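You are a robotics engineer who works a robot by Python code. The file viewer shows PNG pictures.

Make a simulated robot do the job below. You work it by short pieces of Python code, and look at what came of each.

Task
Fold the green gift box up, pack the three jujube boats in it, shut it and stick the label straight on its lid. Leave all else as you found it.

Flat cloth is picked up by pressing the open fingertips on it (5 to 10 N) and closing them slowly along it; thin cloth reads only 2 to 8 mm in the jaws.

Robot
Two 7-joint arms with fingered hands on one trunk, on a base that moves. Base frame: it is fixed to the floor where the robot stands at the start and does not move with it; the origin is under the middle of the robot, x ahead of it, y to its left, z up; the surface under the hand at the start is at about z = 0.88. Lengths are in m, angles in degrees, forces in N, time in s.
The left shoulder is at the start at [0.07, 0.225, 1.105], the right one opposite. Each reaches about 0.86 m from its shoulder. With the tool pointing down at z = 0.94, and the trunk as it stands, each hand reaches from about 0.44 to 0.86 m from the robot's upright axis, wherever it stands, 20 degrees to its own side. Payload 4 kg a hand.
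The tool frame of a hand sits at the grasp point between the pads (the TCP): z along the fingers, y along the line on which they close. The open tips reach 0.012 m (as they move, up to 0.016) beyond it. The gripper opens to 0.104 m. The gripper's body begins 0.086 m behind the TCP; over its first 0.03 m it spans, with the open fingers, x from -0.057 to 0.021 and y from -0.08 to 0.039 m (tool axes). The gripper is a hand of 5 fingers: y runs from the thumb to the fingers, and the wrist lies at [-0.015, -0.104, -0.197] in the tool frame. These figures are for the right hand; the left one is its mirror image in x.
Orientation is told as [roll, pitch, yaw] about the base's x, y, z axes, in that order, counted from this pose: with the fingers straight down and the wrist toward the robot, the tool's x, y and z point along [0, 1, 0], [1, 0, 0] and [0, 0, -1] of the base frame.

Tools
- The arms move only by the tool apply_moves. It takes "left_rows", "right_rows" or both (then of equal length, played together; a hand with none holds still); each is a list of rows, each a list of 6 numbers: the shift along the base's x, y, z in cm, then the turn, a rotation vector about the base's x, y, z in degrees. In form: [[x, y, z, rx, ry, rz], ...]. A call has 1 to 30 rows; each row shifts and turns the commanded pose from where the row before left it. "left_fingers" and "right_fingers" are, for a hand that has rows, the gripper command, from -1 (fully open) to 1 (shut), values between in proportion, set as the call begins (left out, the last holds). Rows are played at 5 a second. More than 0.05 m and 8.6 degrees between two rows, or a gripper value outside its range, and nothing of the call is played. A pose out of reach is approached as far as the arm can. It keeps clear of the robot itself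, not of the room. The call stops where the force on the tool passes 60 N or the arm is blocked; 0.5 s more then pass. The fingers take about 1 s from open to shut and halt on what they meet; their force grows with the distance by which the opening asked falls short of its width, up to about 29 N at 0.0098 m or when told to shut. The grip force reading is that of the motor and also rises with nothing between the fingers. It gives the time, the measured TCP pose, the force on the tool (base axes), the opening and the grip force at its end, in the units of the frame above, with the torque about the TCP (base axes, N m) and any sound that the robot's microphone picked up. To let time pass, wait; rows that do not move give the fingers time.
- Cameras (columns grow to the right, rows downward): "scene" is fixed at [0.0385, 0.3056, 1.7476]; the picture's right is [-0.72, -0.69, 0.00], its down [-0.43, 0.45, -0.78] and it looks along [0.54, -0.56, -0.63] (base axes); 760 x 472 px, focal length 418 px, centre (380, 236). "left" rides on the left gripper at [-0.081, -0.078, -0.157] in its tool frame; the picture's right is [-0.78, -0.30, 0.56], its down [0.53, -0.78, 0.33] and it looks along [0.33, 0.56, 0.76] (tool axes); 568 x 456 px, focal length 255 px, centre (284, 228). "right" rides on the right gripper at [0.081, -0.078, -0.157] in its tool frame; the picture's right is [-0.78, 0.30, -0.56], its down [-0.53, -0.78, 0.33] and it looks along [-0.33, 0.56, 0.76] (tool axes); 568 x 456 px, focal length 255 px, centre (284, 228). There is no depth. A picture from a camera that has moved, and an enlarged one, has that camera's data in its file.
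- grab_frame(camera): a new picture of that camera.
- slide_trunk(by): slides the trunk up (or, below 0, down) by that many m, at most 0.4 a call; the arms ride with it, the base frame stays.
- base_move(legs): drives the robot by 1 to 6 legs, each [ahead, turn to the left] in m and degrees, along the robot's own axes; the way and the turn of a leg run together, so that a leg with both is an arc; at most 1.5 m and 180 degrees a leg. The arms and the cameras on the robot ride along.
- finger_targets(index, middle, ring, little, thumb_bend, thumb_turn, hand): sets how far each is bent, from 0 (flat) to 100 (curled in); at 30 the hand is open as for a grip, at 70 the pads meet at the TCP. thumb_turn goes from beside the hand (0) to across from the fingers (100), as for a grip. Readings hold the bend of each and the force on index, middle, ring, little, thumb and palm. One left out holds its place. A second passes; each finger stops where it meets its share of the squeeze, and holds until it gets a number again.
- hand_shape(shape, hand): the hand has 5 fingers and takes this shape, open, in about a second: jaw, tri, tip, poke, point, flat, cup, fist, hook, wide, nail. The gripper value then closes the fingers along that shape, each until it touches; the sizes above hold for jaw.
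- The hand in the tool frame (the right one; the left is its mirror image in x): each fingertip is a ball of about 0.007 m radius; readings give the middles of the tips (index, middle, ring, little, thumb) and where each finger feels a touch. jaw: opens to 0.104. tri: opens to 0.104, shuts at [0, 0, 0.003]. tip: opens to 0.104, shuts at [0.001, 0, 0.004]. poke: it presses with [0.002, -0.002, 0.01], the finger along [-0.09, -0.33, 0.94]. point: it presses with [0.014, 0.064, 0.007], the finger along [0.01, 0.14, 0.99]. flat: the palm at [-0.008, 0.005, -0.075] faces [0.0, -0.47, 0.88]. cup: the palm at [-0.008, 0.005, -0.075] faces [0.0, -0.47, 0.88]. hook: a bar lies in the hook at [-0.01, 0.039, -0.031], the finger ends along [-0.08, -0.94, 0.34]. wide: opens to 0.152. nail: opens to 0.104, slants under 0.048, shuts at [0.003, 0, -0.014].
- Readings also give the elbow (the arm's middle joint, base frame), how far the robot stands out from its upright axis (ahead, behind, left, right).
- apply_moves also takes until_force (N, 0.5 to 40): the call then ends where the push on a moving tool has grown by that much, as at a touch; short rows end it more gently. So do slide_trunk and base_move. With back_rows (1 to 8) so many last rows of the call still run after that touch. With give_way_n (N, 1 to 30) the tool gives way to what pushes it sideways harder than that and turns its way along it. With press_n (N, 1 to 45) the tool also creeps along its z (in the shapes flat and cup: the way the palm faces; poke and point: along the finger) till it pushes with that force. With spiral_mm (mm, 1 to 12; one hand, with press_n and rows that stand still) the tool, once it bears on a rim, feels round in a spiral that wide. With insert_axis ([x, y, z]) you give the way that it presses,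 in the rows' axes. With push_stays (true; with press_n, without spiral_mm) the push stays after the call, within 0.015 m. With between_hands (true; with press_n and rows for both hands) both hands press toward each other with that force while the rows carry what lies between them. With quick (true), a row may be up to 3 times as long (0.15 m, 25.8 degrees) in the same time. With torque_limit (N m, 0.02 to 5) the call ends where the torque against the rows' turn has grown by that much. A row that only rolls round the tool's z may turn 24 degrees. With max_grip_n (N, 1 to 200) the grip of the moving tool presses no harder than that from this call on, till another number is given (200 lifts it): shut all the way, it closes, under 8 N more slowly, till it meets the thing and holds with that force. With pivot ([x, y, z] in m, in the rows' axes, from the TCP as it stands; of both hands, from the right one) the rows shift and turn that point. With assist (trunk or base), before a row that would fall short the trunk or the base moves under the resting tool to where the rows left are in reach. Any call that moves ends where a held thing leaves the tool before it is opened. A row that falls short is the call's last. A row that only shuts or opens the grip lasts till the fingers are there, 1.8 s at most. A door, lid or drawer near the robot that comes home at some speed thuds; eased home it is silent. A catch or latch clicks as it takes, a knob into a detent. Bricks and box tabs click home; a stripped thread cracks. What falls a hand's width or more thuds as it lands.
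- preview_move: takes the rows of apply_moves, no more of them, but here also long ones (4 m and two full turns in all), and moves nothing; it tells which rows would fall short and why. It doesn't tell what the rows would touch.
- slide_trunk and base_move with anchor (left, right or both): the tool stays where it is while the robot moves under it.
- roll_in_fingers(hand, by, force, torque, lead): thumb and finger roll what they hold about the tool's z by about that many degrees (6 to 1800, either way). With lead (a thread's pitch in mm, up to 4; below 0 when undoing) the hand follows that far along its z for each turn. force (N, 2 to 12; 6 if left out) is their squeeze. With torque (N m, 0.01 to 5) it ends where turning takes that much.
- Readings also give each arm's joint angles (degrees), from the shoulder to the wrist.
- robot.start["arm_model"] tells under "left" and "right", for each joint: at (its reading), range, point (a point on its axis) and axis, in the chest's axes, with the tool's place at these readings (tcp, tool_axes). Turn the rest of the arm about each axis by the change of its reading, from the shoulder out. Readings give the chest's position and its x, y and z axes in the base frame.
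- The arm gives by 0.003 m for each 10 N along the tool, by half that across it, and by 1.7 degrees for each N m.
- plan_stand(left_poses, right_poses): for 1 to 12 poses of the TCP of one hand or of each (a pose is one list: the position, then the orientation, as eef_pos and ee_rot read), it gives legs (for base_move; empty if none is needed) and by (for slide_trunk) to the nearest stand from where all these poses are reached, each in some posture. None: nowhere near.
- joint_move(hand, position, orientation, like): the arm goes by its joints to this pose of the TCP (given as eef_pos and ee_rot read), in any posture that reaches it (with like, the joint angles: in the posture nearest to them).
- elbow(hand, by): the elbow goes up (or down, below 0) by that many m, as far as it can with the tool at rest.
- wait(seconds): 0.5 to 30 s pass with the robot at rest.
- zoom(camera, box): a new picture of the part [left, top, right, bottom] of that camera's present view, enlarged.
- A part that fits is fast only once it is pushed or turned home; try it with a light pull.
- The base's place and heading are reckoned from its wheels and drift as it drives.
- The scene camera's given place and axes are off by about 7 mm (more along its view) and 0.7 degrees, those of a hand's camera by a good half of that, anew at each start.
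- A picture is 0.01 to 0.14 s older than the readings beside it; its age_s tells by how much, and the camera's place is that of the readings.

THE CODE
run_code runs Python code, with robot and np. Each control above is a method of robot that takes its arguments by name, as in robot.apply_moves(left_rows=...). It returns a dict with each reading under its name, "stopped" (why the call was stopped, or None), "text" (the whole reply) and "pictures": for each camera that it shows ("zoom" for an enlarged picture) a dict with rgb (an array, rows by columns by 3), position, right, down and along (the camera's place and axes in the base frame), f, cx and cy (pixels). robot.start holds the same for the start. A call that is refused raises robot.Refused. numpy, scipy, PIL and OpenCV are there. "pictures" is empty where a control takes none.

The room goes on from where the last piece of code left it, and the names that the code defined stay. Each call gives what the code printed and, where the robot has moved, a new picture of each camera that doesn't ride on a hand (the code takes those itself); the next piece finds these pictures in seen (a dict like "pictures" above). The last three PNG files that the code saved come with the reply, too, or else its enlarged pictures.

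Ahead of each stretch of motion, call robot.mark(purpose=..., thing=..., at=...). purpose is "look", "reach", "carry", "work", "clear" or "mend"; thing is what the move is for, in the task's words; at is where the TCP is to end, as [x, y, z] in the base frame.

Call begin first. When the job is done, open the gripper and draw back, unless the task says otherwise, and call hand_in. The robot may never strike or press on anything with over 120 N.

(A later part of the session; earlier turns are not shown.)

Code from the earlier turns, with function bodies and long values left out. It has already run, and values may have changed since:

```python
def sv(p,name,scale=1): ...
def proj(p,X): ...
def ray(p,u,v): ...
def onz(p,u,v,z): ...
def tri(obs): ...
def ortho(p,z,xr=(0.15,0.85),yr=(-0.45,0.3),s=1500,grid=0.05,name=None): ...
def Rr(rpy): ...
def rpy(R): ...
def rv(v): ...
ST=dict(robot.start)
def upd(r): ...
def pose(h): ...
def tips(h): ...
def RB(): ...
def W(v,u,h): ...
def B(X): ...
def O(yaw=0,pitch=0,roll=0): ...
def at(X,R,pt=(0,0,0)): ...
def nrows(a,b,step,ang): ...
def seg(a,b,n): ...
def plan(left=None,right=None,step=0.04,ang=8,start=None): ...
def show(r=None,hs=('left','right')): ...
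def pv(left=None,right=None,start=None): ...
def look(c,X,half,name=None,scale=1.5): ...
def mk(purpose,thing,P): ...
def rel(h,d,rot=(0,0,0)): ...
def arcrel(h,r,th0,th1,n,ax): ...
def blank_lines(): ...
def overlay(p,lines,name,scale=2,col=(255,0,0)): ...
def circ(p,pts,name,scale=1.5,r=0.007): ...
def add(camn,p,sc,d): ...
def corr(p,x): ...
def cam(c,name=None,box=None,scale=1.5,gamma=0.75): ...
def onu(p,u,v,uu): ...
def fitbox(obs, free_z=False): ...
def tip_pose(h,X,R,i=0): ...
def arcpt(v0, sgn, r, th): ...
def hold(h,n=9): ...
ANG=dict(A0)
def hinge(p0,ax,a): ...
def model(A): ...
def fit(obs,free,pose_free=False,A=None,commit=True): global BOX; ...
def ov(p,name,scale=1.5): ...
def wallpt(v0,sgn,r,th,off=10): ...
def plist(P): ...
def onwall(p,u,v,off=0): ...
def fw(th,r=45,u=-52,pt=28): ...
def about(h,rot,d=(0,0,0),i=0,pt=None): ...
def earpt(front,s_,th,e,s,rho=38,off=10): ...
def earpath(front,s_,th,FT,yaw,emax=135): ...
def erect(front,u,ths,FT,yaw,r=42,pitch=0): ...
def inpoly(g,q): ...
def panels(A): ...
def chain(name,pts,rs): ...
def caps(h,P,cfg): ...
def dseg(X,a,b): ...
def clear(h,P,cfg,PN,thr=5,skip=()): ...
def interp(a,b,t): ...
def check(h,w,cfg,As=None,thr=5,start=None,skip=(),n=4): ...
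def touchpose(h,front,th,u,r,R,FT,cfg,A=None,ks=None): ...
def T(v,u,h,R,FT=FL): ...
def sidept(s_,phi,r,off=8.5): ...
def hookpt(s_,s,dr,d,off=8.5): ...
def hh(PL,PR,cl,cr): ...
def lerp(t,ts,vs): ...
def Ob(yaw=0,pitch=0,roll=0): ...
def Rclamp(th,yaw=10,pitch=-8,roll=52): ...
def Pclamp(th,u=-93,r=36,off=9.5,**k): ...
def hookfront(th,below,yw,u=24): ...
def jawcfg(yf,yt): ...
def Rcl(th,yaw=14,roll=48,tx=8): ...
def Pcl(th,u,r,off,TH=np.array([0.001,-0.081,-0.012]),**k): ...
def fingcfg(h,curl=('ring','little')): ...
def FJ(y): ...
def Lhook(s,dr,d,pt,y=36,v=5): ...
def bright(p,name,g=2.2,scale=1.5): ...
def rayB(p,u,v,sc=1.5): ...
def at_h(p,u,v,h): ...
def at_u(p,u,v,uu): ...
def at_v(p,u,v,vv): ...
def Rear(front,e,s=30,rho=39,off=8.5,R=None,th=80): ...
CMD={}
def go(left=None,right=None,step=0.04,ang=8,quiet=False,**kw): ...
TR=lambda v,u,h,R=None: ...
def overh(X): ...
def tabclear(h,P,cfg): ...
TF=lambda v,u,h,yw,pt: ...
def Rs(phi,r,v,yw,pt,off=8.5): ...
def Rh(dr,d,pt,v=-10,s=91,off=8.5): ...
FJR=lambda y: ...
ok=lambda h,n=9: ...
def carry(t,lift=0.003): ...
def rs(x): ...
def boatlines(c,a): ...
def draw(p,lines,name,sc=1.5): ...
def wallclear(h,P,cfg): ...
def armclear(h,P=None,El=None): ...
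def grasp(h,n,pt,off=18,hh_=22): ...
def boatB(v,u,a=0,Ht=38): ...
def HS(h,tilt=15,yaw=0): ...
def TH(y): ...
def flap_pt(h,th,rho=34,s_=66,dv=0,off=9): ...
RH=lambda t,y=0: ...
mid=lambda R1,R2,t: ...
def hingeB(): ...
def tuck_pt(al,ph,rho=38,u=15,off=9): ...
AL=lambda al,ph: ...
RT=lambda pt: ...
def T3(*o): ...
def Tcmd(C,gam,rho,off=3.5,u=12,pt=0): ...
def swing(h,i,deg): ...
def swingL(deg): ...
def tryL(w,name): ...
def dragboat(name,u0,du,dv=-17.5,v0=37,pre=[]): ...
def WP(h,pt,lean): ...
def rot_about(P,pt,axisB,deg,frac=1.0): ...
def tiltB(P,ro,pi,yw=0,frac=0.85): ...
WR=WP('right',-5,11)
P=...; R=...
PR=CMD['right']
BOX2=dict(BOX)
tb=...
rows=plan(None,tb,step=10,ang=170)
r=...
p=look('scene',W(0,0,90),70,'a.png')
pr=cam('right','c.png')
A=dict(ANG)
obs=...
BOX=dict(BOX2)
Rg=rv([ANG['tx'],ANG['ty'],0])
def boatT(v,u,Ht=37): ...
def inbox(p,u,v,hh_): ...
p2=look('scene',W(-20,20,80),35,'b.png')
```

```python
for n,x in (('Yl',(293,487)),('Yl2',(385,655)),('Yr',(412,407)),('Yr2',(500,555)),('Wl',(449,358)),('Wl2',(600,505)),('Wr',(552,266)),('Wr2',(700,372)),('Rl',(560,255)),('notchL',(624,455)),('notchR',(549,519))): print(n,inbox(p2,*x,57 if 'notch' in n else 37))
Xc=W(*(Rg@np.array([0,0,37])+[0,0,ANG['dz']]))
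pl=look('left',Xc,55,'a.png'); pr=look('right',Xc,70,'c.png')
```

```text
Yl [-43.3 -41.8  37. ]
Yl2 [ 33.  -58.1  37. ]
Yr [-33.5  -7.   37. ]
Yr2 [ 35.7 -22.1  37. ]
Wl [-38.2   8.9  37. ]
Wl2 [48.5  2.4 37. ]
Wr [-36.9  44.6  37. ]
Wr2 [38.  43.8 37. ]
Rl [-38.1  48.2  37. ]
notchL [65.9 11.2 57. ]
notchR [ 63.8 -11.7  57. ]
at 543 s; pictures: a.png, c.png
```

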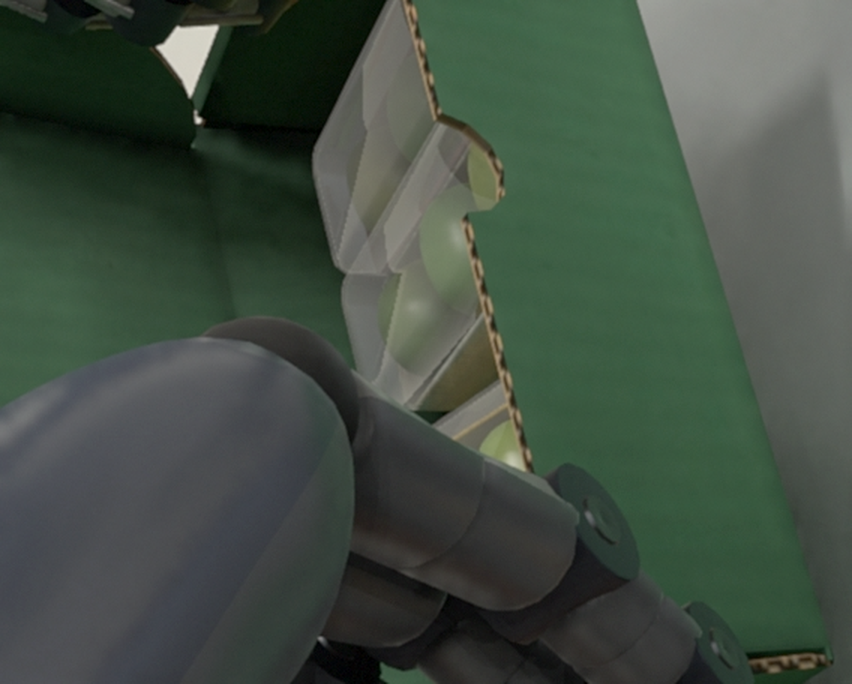

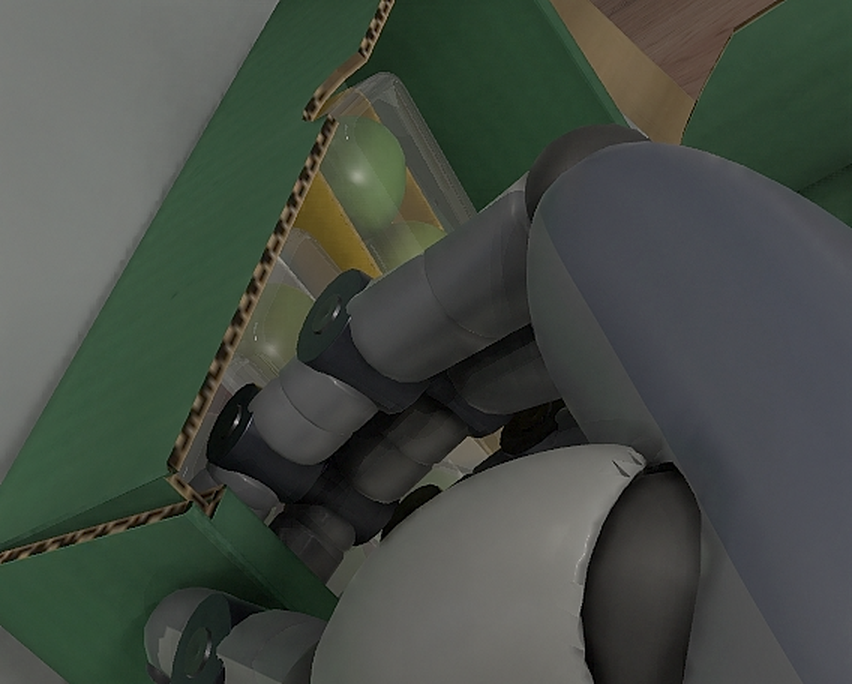

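```python
for n,q,x in (('Y front-left',pr,(385,72)),('Y left side',pr,(470,205)),('W front-left',pr,(300,230)),('R back-right',pl,(315,150)),('R back-left',pl,(338,270)),('W back-left',pl,(356,368)),('R right side',pl,(385,10))):
    print(n,inbox(q,*x,37),inbox(q,*x,33))
print(ST['right_finger forces'],ST['right_touch'])
```

```text
Y front-left [ 41.4 -56.3  37. ] [ 38.6 -63.2  33. ]
Y left side [  0.9 -51.4  37. ] [ -3.  -58.2  33. ]
W front-left [45.2  9.2 37. ] [42.5  4.  33. ]
R back-right [-37.8  79.5  37. ] [-46.5  86.2  33. ]
R back-left [-40.4  45.1  37. ] [-49.2  51.   33. ]
W back-left [-42.9  18.1  37. ] [-51.8  23.3  33. ]
R right side [17.  78.9 37. ] [ 9.6 85.6 33. ]
[10.2, 5.3, 2.2, 0.0, 17.1, 0.0] [[0.0058, 0.0072, 0.003], [-0.0091, 0.006, 0.0037], [-0.0269, 0.0048, 0.0003], None, [-0.0003, -0.0027, 0.0027]]
at 543 s; pictures: none, as the robot has not moved
```

```python
BOX3=dict(BOX); PRn=CMD['right']; Rg0=rv([ANG['tx'],ANG['ty'],0])
corner=W(*(Rg0@np.array([-61,-104.5,-3])+[0,0,ANG['dz']])); print('corner',B(corner))
def tilt2(ro,pi,dv,frac=1.0):
    Qb=rv([ro,-pi,0])@Rg0.T; Q=RB()@Qb@RB().T
    from scipy.spatial.transform import Rotation as Ro
    return (corner+Q@(PRn[0]-corner)+RB()@np.array([dv,0,0])/1000,rv(frac*np.degrees(Ro.from_matrix(Q).as_rotvec()))@PRn[1])
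tb=[tilt2(14,19,14),tilt2(9,23,28),tilt2(4,26,40),tilt2(2,27.5,44)]
print([B(x[0]) for x in tb],B(pose('left')[0]))
rows=plan(None,tb,step=10,ang=170); r=robot.preview_move(**rows); print(r['text'].split('\n')[0][:300])
print([np.round(P[0]+P[1]@np.array([-0.015,-0.104,-0.197]),3) for P in tb])
```

```text
corner [-53.8 -95.6  -4.7]
[array([ 31.8,  87. , 130. ]), array([ 41.2,  96.3, 118.9]), array([ 51.4, 104.8, 105.8]), array([ 54.3, 107.9, 100.7])] [ 113.2 -182.3  105.2]
every row is in reach
[array([ 0.651, -0.302,  1.225]), array([ 0.65 , -0.329,  1.203]), array([ 0.645, -0.355,  1.178]), array([ 0.644, -0.364,  1.167])]
at 543 s; pictures: scene
```

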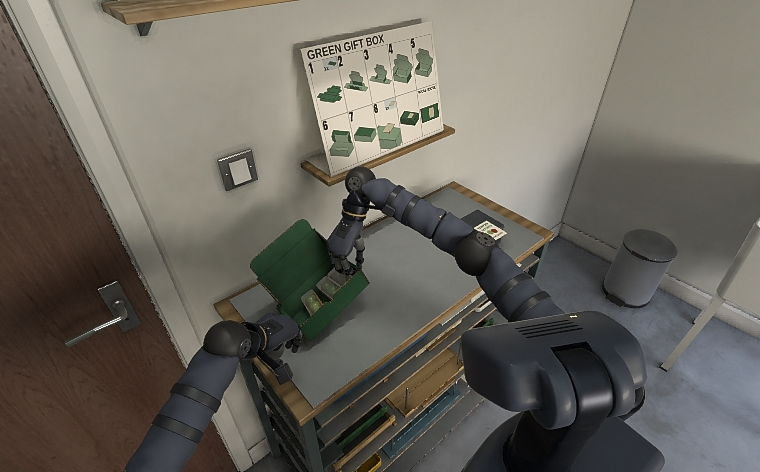

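```python
mk('mend','green gift box (tilt it so the boats slide back)',tb[-1])
r=go(right=tb,step=0.01)
p=look('scene',W(20,0,90),70,'a.png'); pl=cam('left','b.png'); pr=look('right',tips('right')[0]+RB()@[0,-0.06,-0.01],90,'c.png')
```

```text
stopped: None t 545.2
  > right joints allow a turn about the tool's z of: [190.0, -10.0]
right tcpB [ 55.4 109.9  96.6] rot [15.4, -3.4, 87.8] F(box) [ 0.5 -0.3 -1.2] gap 0.0059 ff [11.6, 4.9, 0.6, 0.0, 17.7, 0.1]
   index [62.  97.6 95.6] mid [46.6 98.3 90.1] thumb [ 56.  118.4  94.1] q [90.2, 18.8, -72.1, 35.2, 119.1, -105.1, -67.9]
at 545 s; pictures: scene, a.png, b.png, c.png
```

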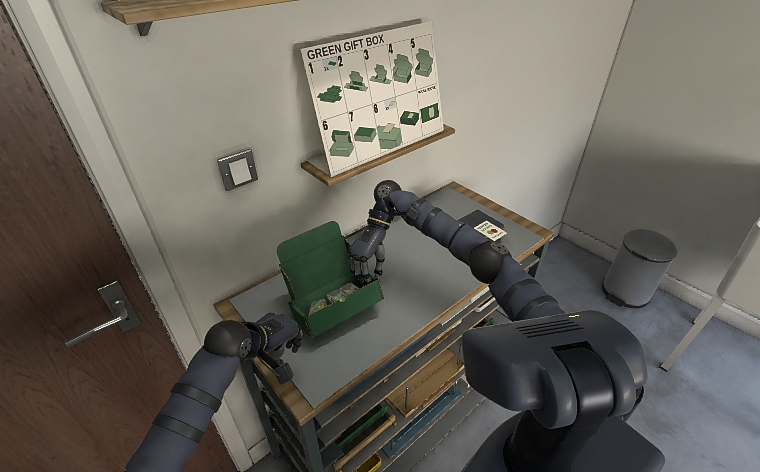

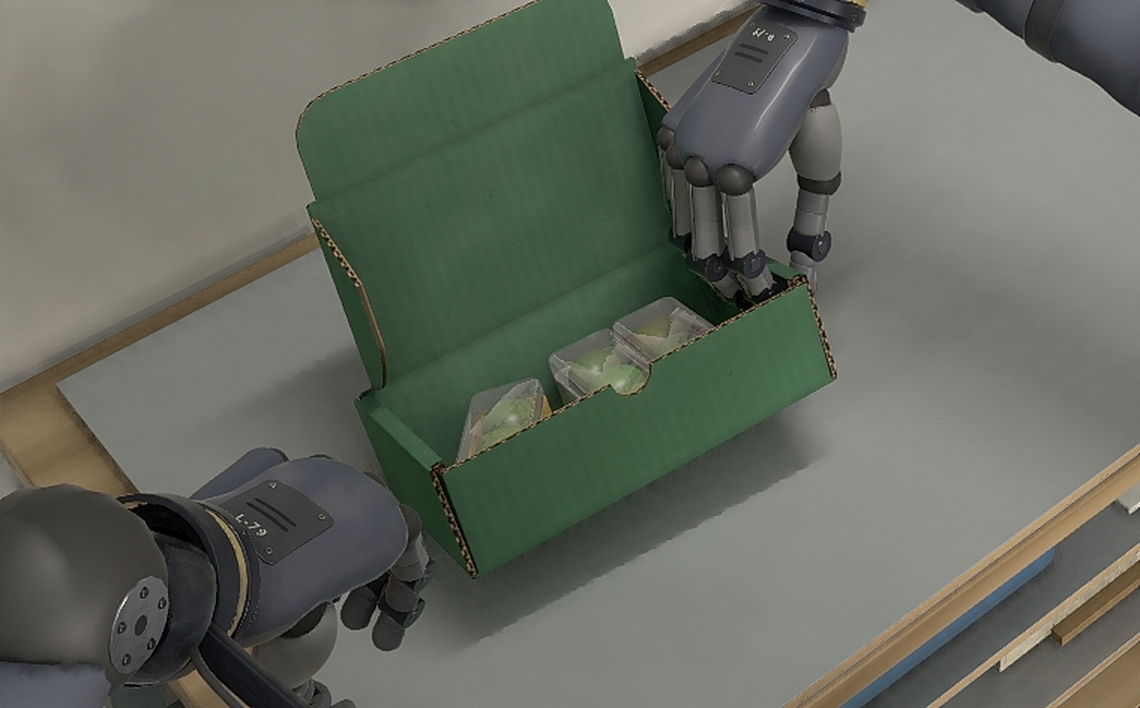

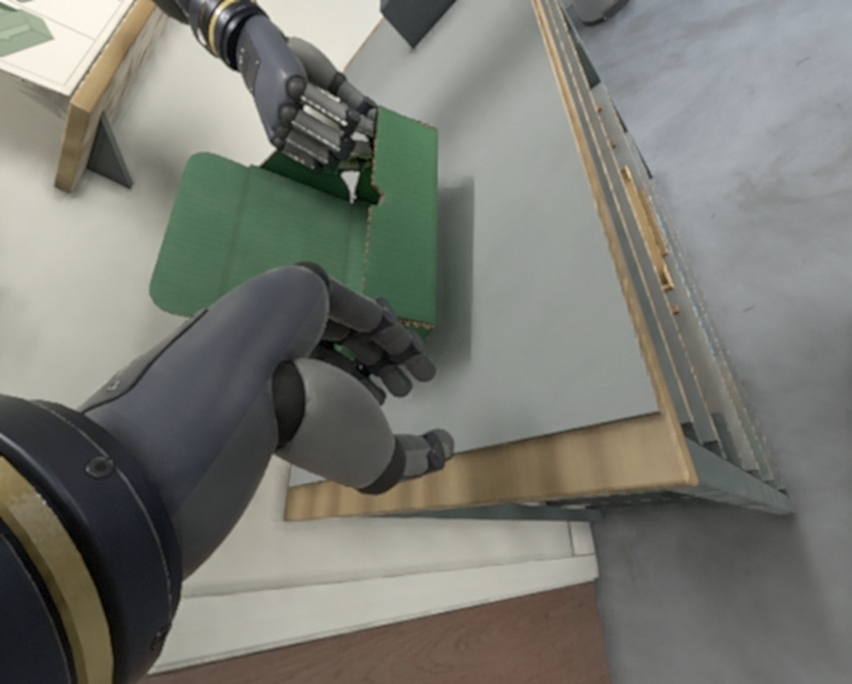

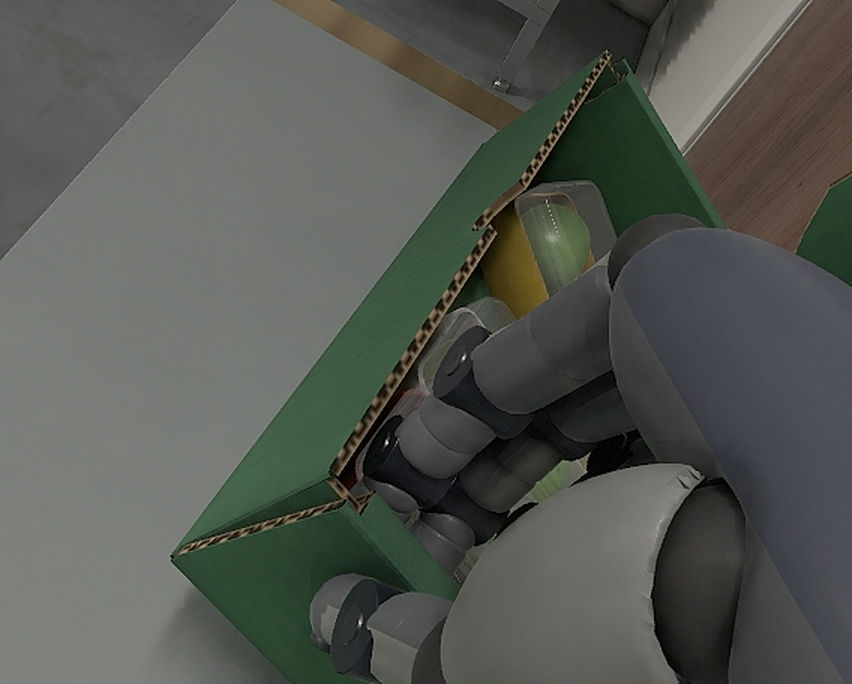

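```python
A=dict(ANG); A.update(tx=2,ty=-27,dz=28)
BOX=dict(c=BOX3['c']+np.array([-0.03,0,0]),yaw=BOX3['yaw']-5)
obs=[(p,1.5,{'FtopL':(803,278),'cFL':(833,378),'cFR':(475,574),'FtopR':(440,468),'BtopR':(359,399),'lidtipR':(309,206),'lidtipL':(634,59),'nR':(611,386),'nL':(651,364)}),(pr,1.5,{'cFL':(173,557),'FtopR':(609,52),'FtopL':(333,475)})]
a=fit(obs,['l','tx','ty','dz'],True,A=A)
Rg=rv([ANG['tx'],ANG['ty'],0]); P_,_=model(ANG); print({k:np.round(P_[k],1) for k in('cBL','cBR','cFL','cFR')})
from scipy.spatial.transform import Rotation as Ro
corner=W(*(Rg@np.array([-61,-104.5,-3])+[0,0,ANG['dz']])); PRn=CMD['right']; rvb=np.degrees(Ro.from_matrix(Rg).as_rotvec())
def low(t):
    Q=rv(-t*RB()@rvb); return (corner+Q@(PRn[0]-corner),Q@PRn[1])
w=[low(t) for t in (0.3,0.6,0.85,0.96,1.0)]; print(B(corner),[B(x[0]) for x in w],np.round(RB().T@w[-1][1],2))
rows=plan(None,w,step=10,ang=170); r=robot.preview_move(**rows); print(r['text'].split('\n')[0][:300])
```

```text
{'l': 11.7, 'tx': 2.9, 'ty': -25.4, 'dz': 30.2} c [ 0.6189 -0.1497  0.8905] yaw 167.1 res [-0.1  1.8 -0.7 -0.3  1.3 -1.1  0.4  1.2 -0.1 -1.  -1.1  0.6  0.1  0.1
 -1.2 -1.3 -0.6 -1.2 -0.9 -1.9 -0.3  0.1 -1.9  1.9]
{'cBL': array([-54.9, 101.5,   9.6]), 'cBR': array([-5.270e+01, -1.002e+02, -1.000e-01]), 'cFL': array([ 52.7, 100.2,  60.6]), 'cFR': array([  54.9, -101.5,   50.8])}
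[ -52.7 -103.6   -3.7] [array([27.1, 98. , 87.9]), array([38.3, 99.3, 73.5]), array([ 46.2, 100.2,  60.5]), array([ 49.1, 100.5,  54.5]), array([ 50.2, 100.6,  52.3])] [[ 0.96  0.21 -0.16]
 [ 0.19 -0.98 -0.09]
 [-0.18  0.06 -0.98]]
every row is in reach
at 545 s; pictures: scene
```

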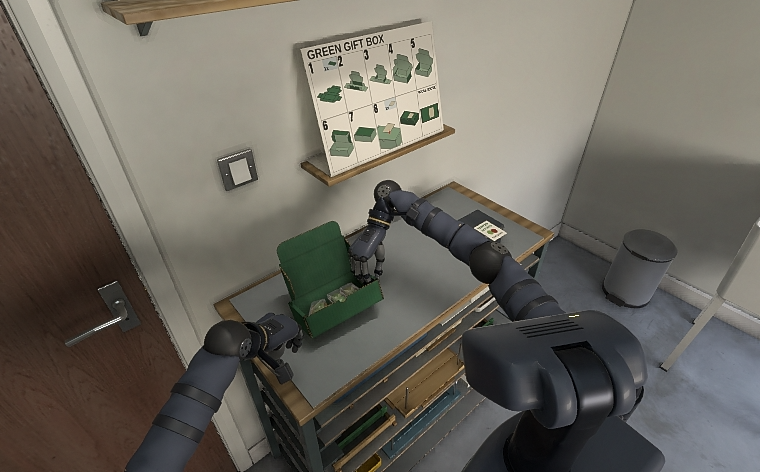

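```python
mk('mend','green gift box (set it flat)',w[-1])
r=go(right=w,step=0.014)
p=look('scene',W(0,0,50),50,'a.png'); pl=look('left',W(0,0,40),110,'b.png'); pr=look('right',W(20,0,40),110,'c.png')
```

```text
stopped: None t 547.2
  > right joints allow a turn about the tool's z of: [210.0, -120.0]
right tcpB [ 49.  102.3  50.2] rot [-10.1, -1.6, 88.9] F(box) [0.1 1.3 1.2] gap 0.0059 ff [11.5, 4.9, 0.9, 0.0, 18.5, 0.0]
   index [56.8 91.5 45.9] mid [39.3 91.4 48.1] thumb [ 47.5 110.7  47.6] q [81.8, 43.3, -72.4, 84.2, 111.9, -73.9, -64.4]
at 547 s; pictures: scene, a.png, b.png, c.png
```

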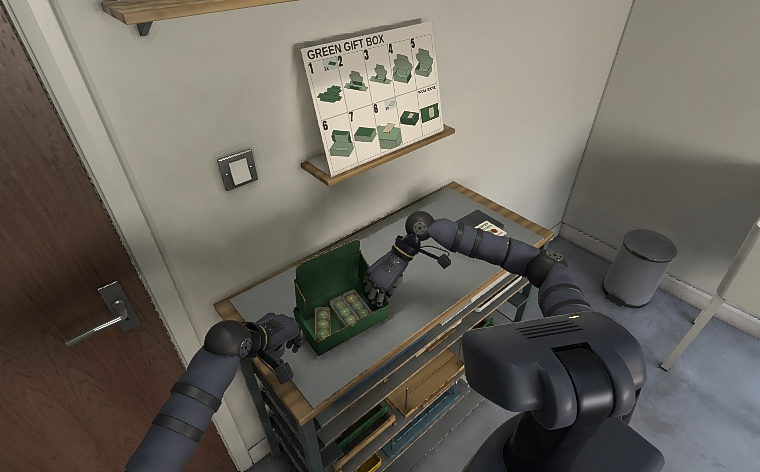

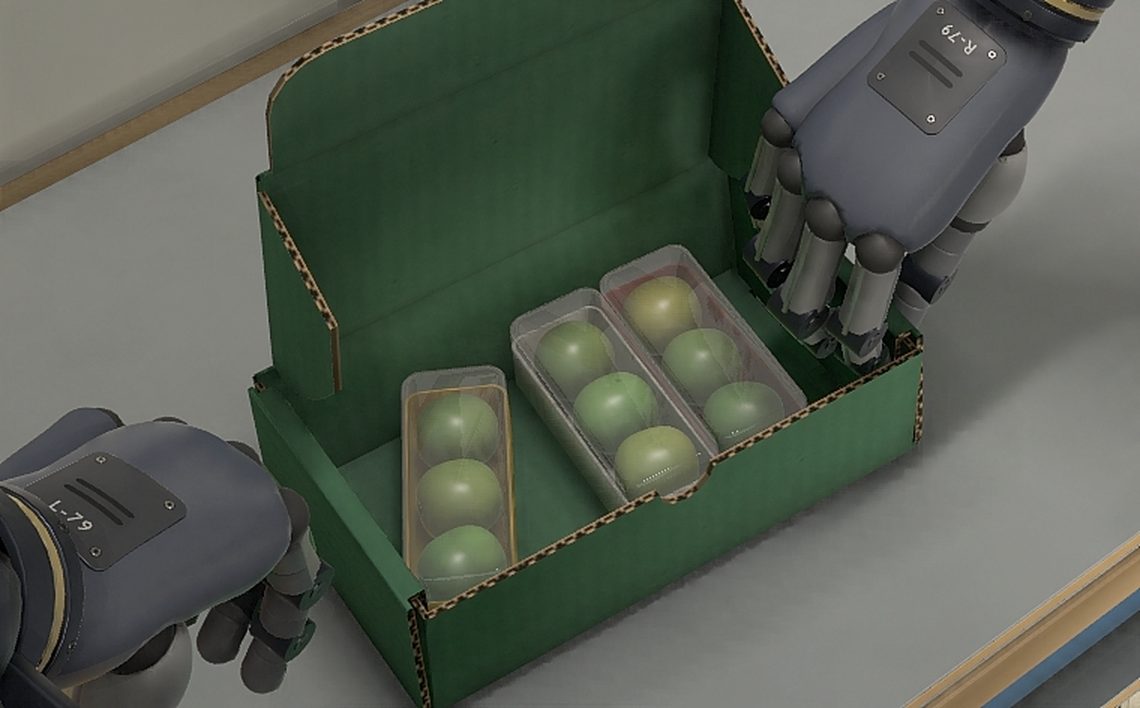

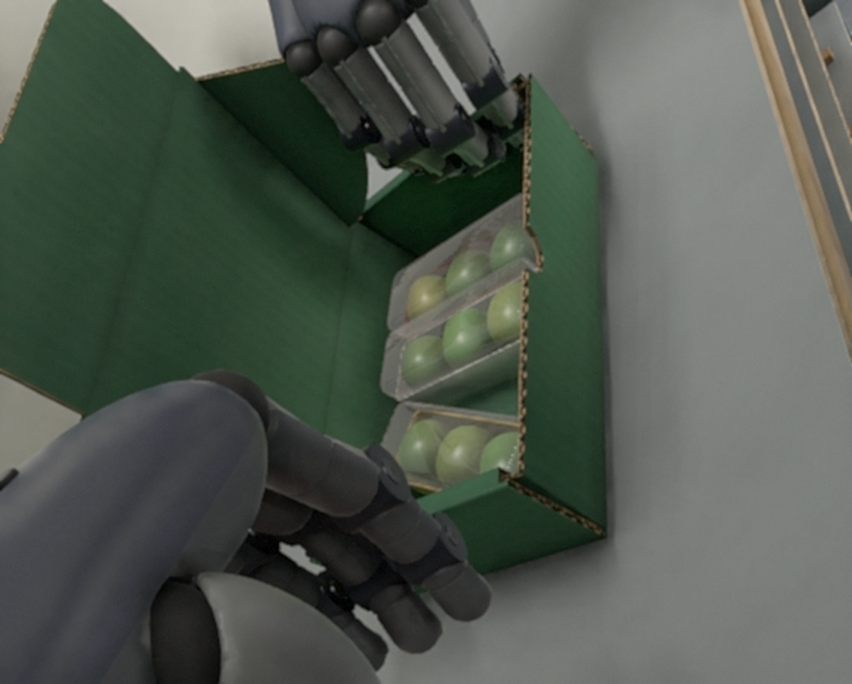

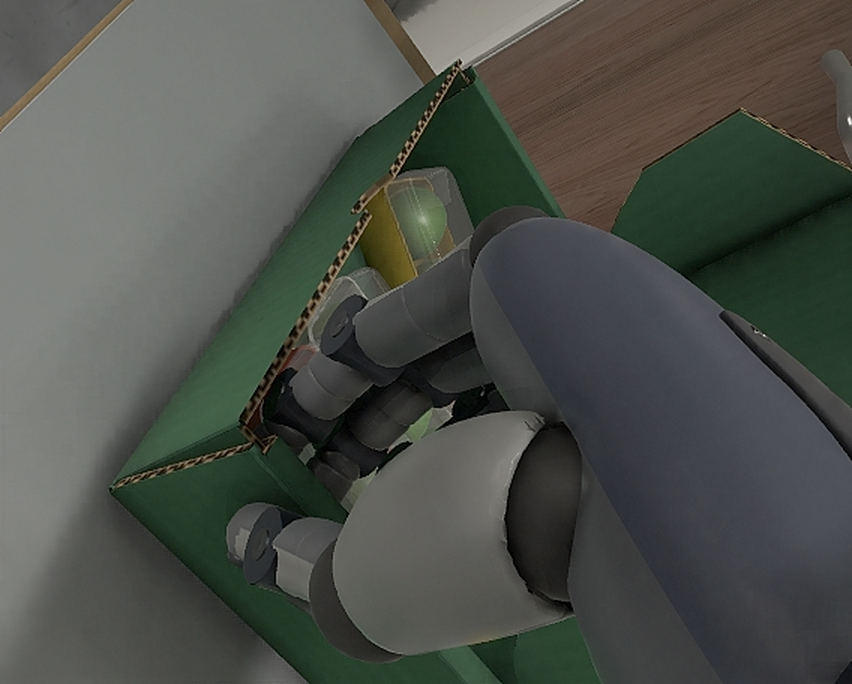

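```python
A=dict(ANG); A.update(tx=0,ty=0,dz=0)
obs=[(p,1.5,{'FtopL':(921,346),'cFL':(917,443),'FtopR':(424,616),'BtopR':(253,379),'lidtipR':(258,177),'nR':(657,493),'nL':(714,461),'dR1':(335,327)}),(pr,1.5,{'cFL':(112,489),'FtopR':(459,62),'FtopL':(243,424),'dR1':(741,110)}),(pl,1.5,{'FtopR':(520,474),'cFR':(604,535),'FtopL':(527,78)})]
a=fit(obs,['l','dR','f'],True,A=A)
for n,x in (('Y bl',(402,385)),('Y b1',(415,372)),('Y b2',(495,366)),('Y br',(506,380)),('Y l',(403,555)),('Y r',(517,555)),('W bl',(511,325)),('W b',(585,288)),('W l',(628,503)),('R b',(672,245)),('R br',(690,252)),('R r',(805,400))): print(n,at_h(p,*x,35))
for n,x in (('Y f1',(400,178)),('Y f2',(440,168)),('Y l',(470,215)),('W f',(345,275)),('W f2',(375,270))): print(n,at_h(pr,*x,35))
yb=lambda v,u,a:[boatB(v,u,a,35)[2]]
L=yb(-4,-47,-28)+yb(-6,16,-4)+yb(-7,55,-3)
draw(p,L,'a.png'); draw(pr,L,'c.png'); draw(pl,L,'b.png')
```

```text
{'l': 11.7, 'dR': 91.5, 'f': 85.1} c [ 0.6083 -0.1466  0.8905] yaw 169.0 res [-1.   0.7 -2.4  0.1  0.3 -0.1  0.   0.3 -0.8  1.2 -0.9 -0.7 -1.2 -0.2
 -1.1 -0.7 -0.7 -1.2 -1.4  1.1 -2.6  1.5 -1.6  1.5  0.2 -1.5  0.2 -3.
  1.1 -0.7]
Y bl [-46.9 -51.   35. ]
Y b1 [-49.6 -44.1  35. ]
Y b2 [-35.  -18.8  35. ]
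Y br [-26.8 -19.   35. ]
Y l [ 21.7 -87.9  35. ]
Y r [ 44.6 -56.   35. ]
W bl [-49.2  -3.8  35. ]
W b [-49.2  28.3  35. ]
W l [ 47.7 -13.   35. ]
R b [-49.   67.1  35. ]
R br [-41.8  70.7  35. ]
R r [45.  64.1 35. ]
Y f1 [ 48.6 -55.5  35. ]
Y f2 [ 35.1 -85.1  35. ]
Y l [ 11.2 -84.   35. ]
W f [47.9  6.6 35. ]
W f2 [38.8 -8.2 35. ]
at 547 s; pictures: a.png, c.png, b.png
```

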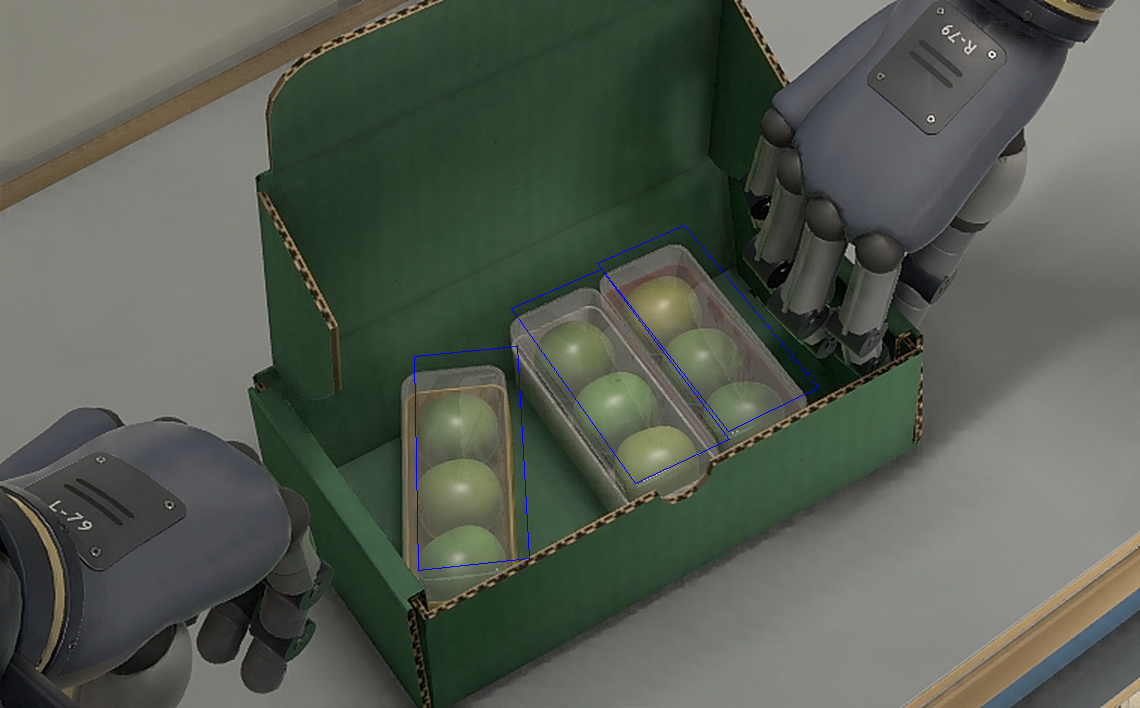

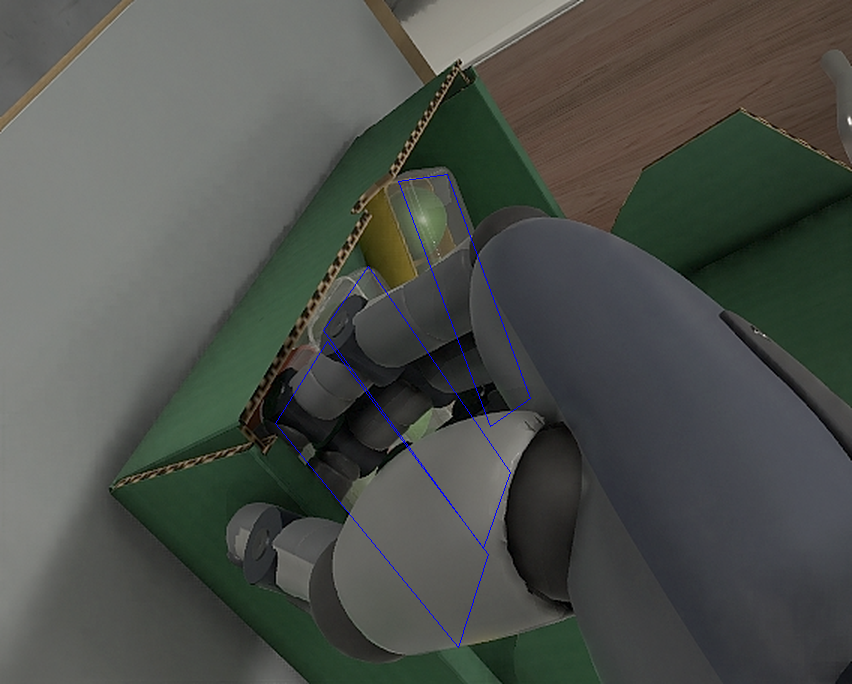

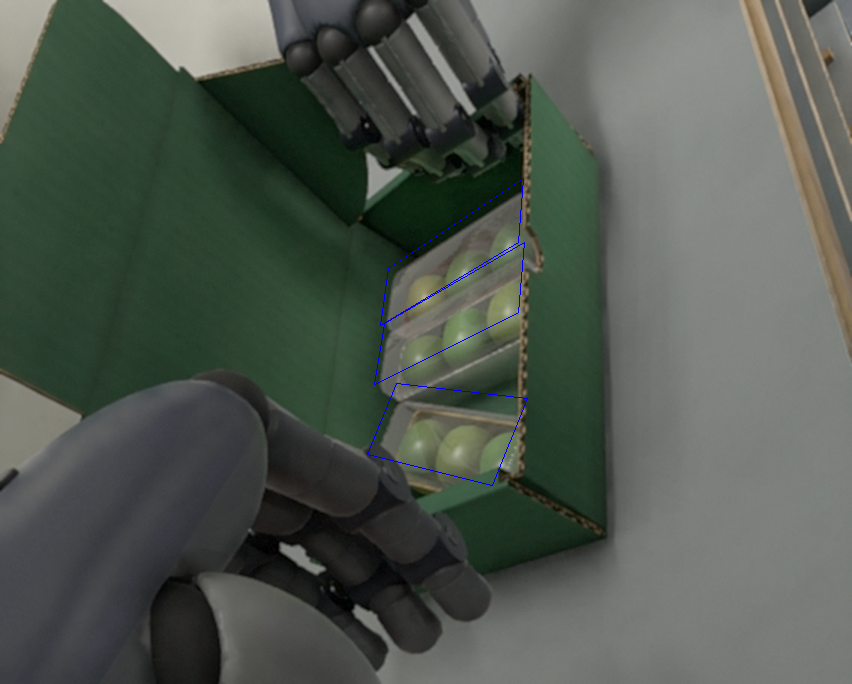

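```python
RS=O(100,-11); THo=np.array([0,-0.060,0.002]); CMD['left']=None
def yp(th,e,gap=0,hh_=28):
    t=np.radians(th); q=np.array([-52.5,-41.9])+(99.8+gap)*np.array([np.cos(t),-np.sin(t)])+(e-6)*np.array([np.sin(t),np.cos(t)])
    return at(W(q[0],q[1],hh_),RS,THo)
Rl=pose('left')[1]; print(B(pose('left')[0]))
sE=[(W(105,-120,118),mid(Rl,RS,0.5)),at(W(62,-92,85),RS,THo),at(W(49.3,-84,66),RS,THo),at(W(49.3,-84,28),RS,THo)]
sF=[yp(28,16,-0.5),yp(20,19,-1.5),yp(12,21,-1.5),yp(6,22,-1.5),yp(2,22,-1.5)]
check('left',sE+sF,jawcfg(59,60),thr=5)
print([hh(P,pose('right'),jawcfg(59,60),jawcfg(11,12)) for P in sE[1:]+sF])
P=sF[-1]; print([B(P[0]+P[1]@np.array(x)/1000) for x in ((-6,59,3),(11,59,4),(28,60,0),(43,57,-19))])
rows=plan(sE+sF,None,step=10,ang=170); r=robot.preview_move(**rows); print(r['text'].split('\n')[0][:300])
```

```text
[  90.6 -184.3  106. ]
0 {}
1 {}
2 {}
3 {'thumb-inR': 2.9, 'thumb-front': 3.7}
4 {'thumb-inR': 3.9, 'wrist-dR': 2.5}
5 {'wrist-dR': 1.2}
6 {'wrist-dR': 1.9}
7 {}
8 {'index-inL': 1.9, 'mid-inL': 4.9}
[(np.float64(23.3), 'index', 'palm'), (np.float64(15.3), 'index', 'ring'), (np.float64(23.6), 'index', 'mid'), (np.float64(18.6), 'index', 'ring'), (np.float64(3.5), 'index', 'ring'), (np.float64(-7.8), 'index', 'ring'), (np.float64(-13.0), 'mid', 'ring'), (np.float64(-13.7), 'palm', 'palm')]
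[array([31.9, 86.9, 49.7]), array([15.1, 84.2, 48.7]), array([-1.7, 81.4, 52.9]), array([-15.3,  72.4,  70.9])]
every row is in reach
at 547 s; pictures: scene
```

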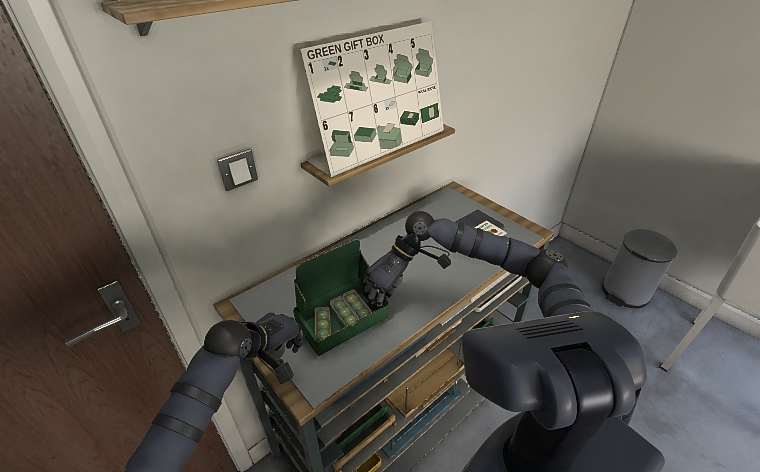

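```python
Rr0=pose('right')[1]; RN=O(180,0)
tE=[(W(52,102,72),Rr0),(W(72,125,130),mid(Rr0,RN,0.3)),(W(40,135,225),mid(Rr0,RN,0.8))]
check('right',tE,jawcfg(20,21),thr=5); print([hh(a,b,jawcfg(59,60),jawcfg(27,28)) for a,b in zip(sE[:3],tE)],[hh(a,tE[-1],jawcfg(59,60),jawcfg(27,28)) for a in sF[-2:]])
mk('mend','yellow jujube boat (square it)',sE[-1])
r=upd(robot.apply_moves(right_rows=[[0]*6]*2,right_fingers=0.45)); CMD['right']=None
if not r['stopped']:
    r=go(left=sE[:3],right=tE,step=0.03,left_fingers=-1)
p=look('scene',W(0,-20,50),50,'a.png'); pl=cam('left','b.png'); pr=cam('right','c.png')
```

```text
0 {'index-front': 0.0}
1 {}
2 {}
[(99,), (np.float64(54.2), 'index', 'index'), (99,)] [(np.float64(93.6), 'palm', 'index'), (np.float64(88.9), 'palm', 'index')]
stopped: None t 551.8
  > left joints allow a turn about the tool's z of: [80.0, -200.0]
  > right joints allow a turn about the tool's z of: [140.0, -110.0]
left tcpB [ 37.8 -27.8  81.1] rot [0.2, -11.0, -91.2] F(box) [ 0.5 -0.   0. ] gap 0.1014 ff [0.0, 0.1, 0.1, 0.0, 0.0, 0.0]
   index [33.6 31.1 89.1] mid [16.4 27.9 89. ] thumb [ 47.3 -85.8  68. ] q [85.1, 26.1, -75.1, 81.0, 107.0, -59.4, -31.9]
right tcpB [ 40.1 134.4 225.6] rot [-1.2, -1.7, 9.0] F(box) [0.  0.  1.1] gap 0.029 ff [0.1, 0.0, 0.0, 0.0, 0.1, 0.0]
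   index [ 22.1 121.6 222.4] mid [ 16.6 137.2 222.7] thumb [ 60.8 141.4 222.1] q [108.9, 46.9, -79.0, 97.5, 84.4, -80.7, 33.0]
at 552 s; pictures: scene, a.png, b.png, c.png
```

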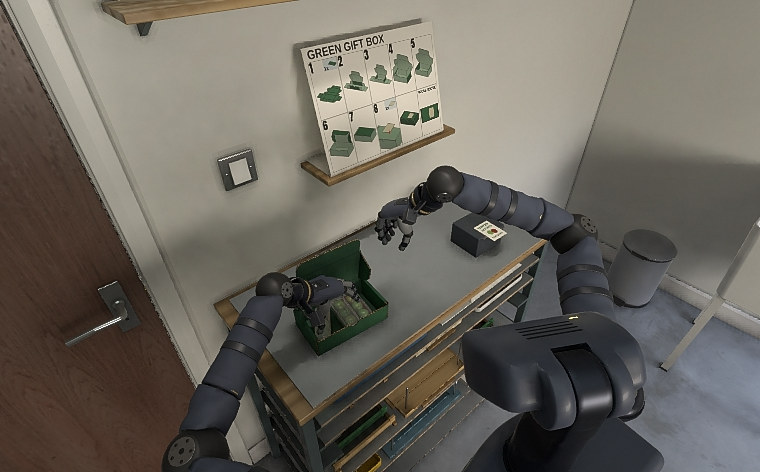

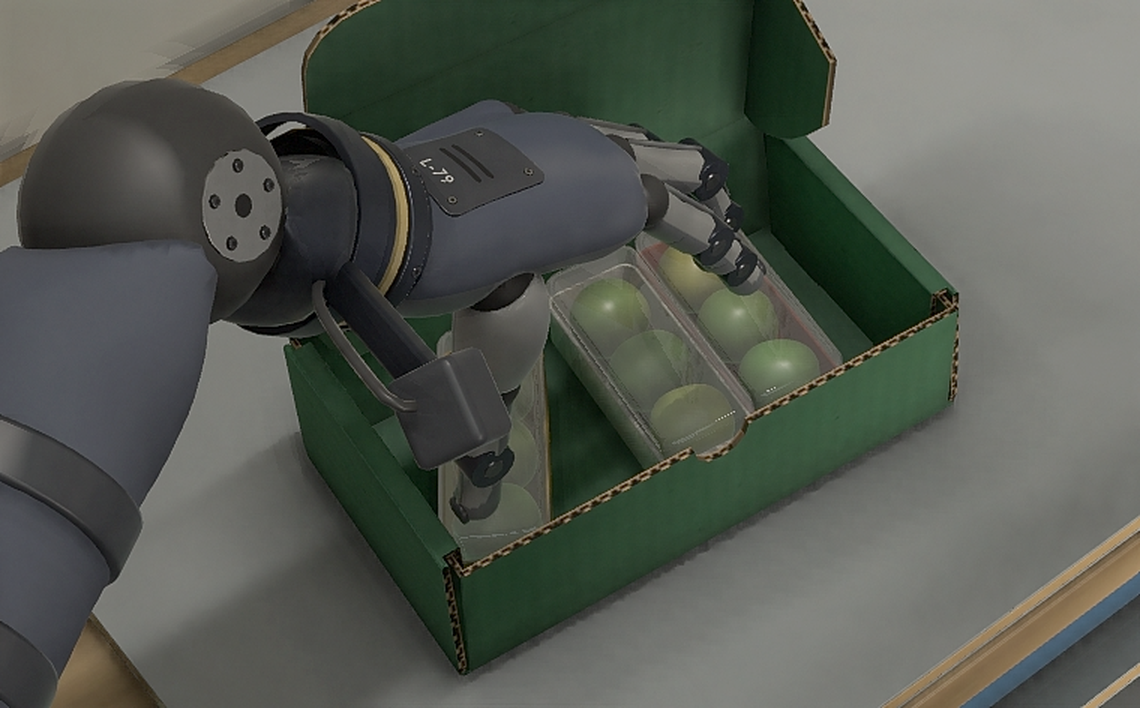

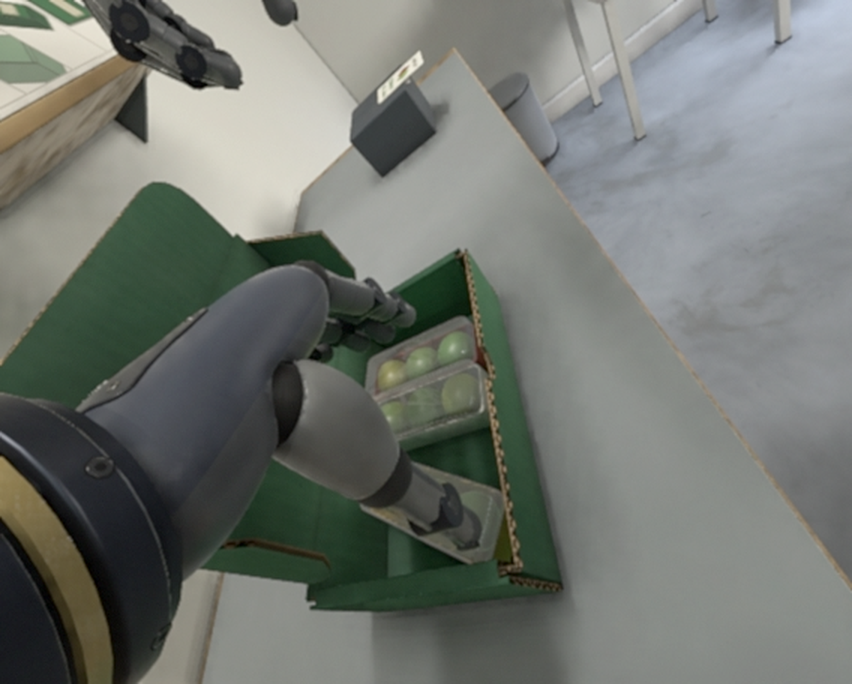

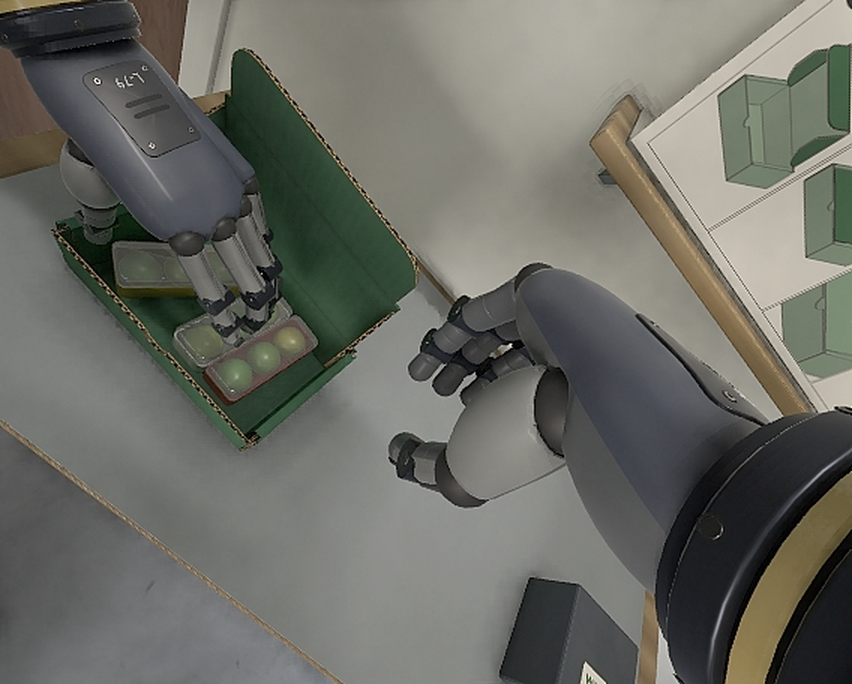

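```python
pl=look('left',W(45,-70,45),40); 
Lns=[boatB(-1.7,-53.6,-28,35)[2],[W(62,-95.5,57),W(62,0,57)],[W(55,-95.5,60),W(0,-95.5,60)]]
circ=lambda v,u,h,r:[W(v+r*np.cos(t),u+r*np.sin(t),h) for t in np.linspace(0,2*np.pi,20)]
t=B(tips('left')[4]); Lns+=[circ(49.3,-84,35,7.3),circ(t[0],t[1],t[2],7.3)]
draw(pl,Lns,'a.png'); pr=look('right',W(30,-60,40),45); draw(pr,Lns,'b.png')
```

```text
at 552 s; pictures: a.png, b.png
```

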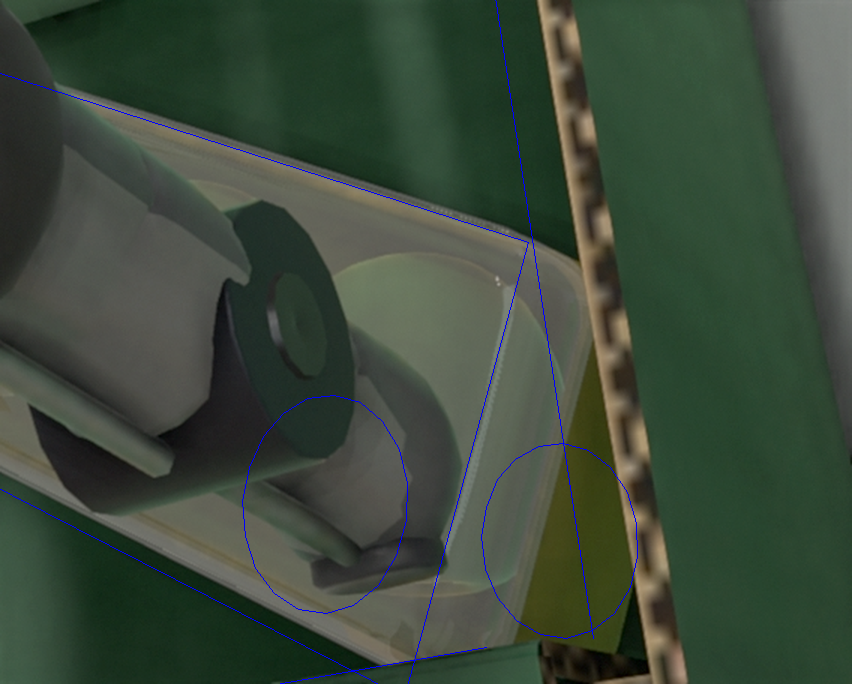

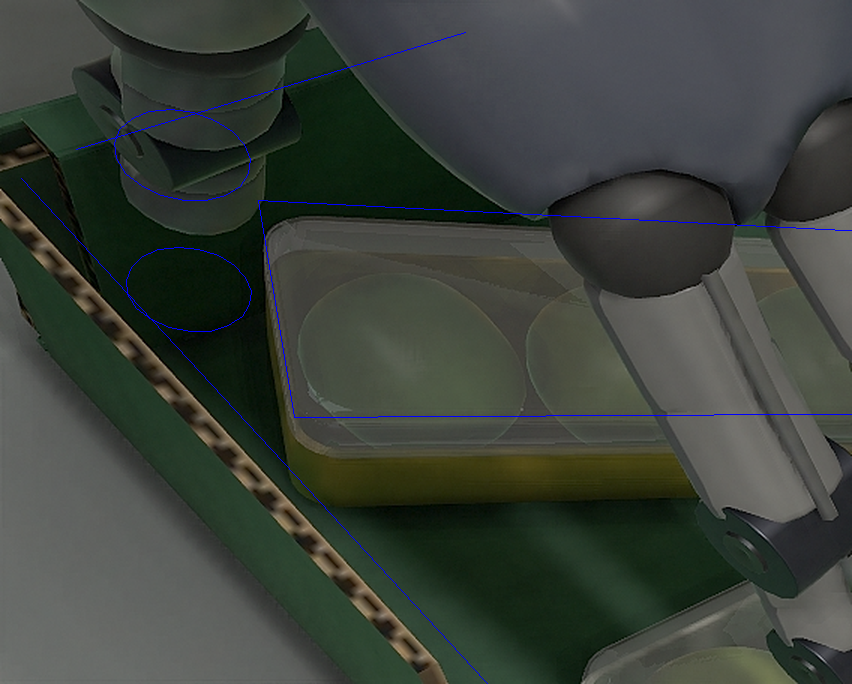

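```python
mk('mend','yellow jujube boat (square it)',sF[-1])
r=go(left=[at(W(50,-83.5,28),RS,THo)],step=0.008,until_force=3)
if not r['stopped']:
    r=go(left=sF,step=0.008,until_force=4)
p=look('scene',W(0,-20,50),50,'a.png'); pl=cam('left','b.png'); pr=look('right',W(0,0,40),110,'c.png')
```

```text
stopped: None t 553.6
  > left joints allow a turn about the tool's z of: [80.0, -210.0]
left tcpB [ 39.8 -26.9  41. ] rot [0.2, -11.0, -91.2] F(box) [0.4 0.8 0.3] gap 0.1014 ff [0.0, 0.0, 0.0, 0.0, 0.0, 0.1]
   index [35.7 32.  49. ] mid [18.5 28.8 48.9] thumb [ 49.4 -84.9  27.9] q [80.9, 26.5, -75.9, 81.8, 104.7, -56.6, -33.4]
stopped: None t 556.6
  > left joints allow a turn about the tool's z of: [60.0, -170.0]
left tcpB [37.3 28.1 40.4] rot [0.2, -11.0, -91.2] F(box) [-0.1 -0.2  0.7] gap 0.0951 ff [0.5, 0.0, 0.0, 0.1, 0.1, 0.0]
   index [33. 86. 48.] mid [15.9 83.9 48.3] thumb [ 47.8 -29.   27.8] q [82.9, 18.6, -78.1, 76.8, 103.1, -54.4, -30.1]
at 561 s; pictures: scene, a.png, b.png, c.png
```

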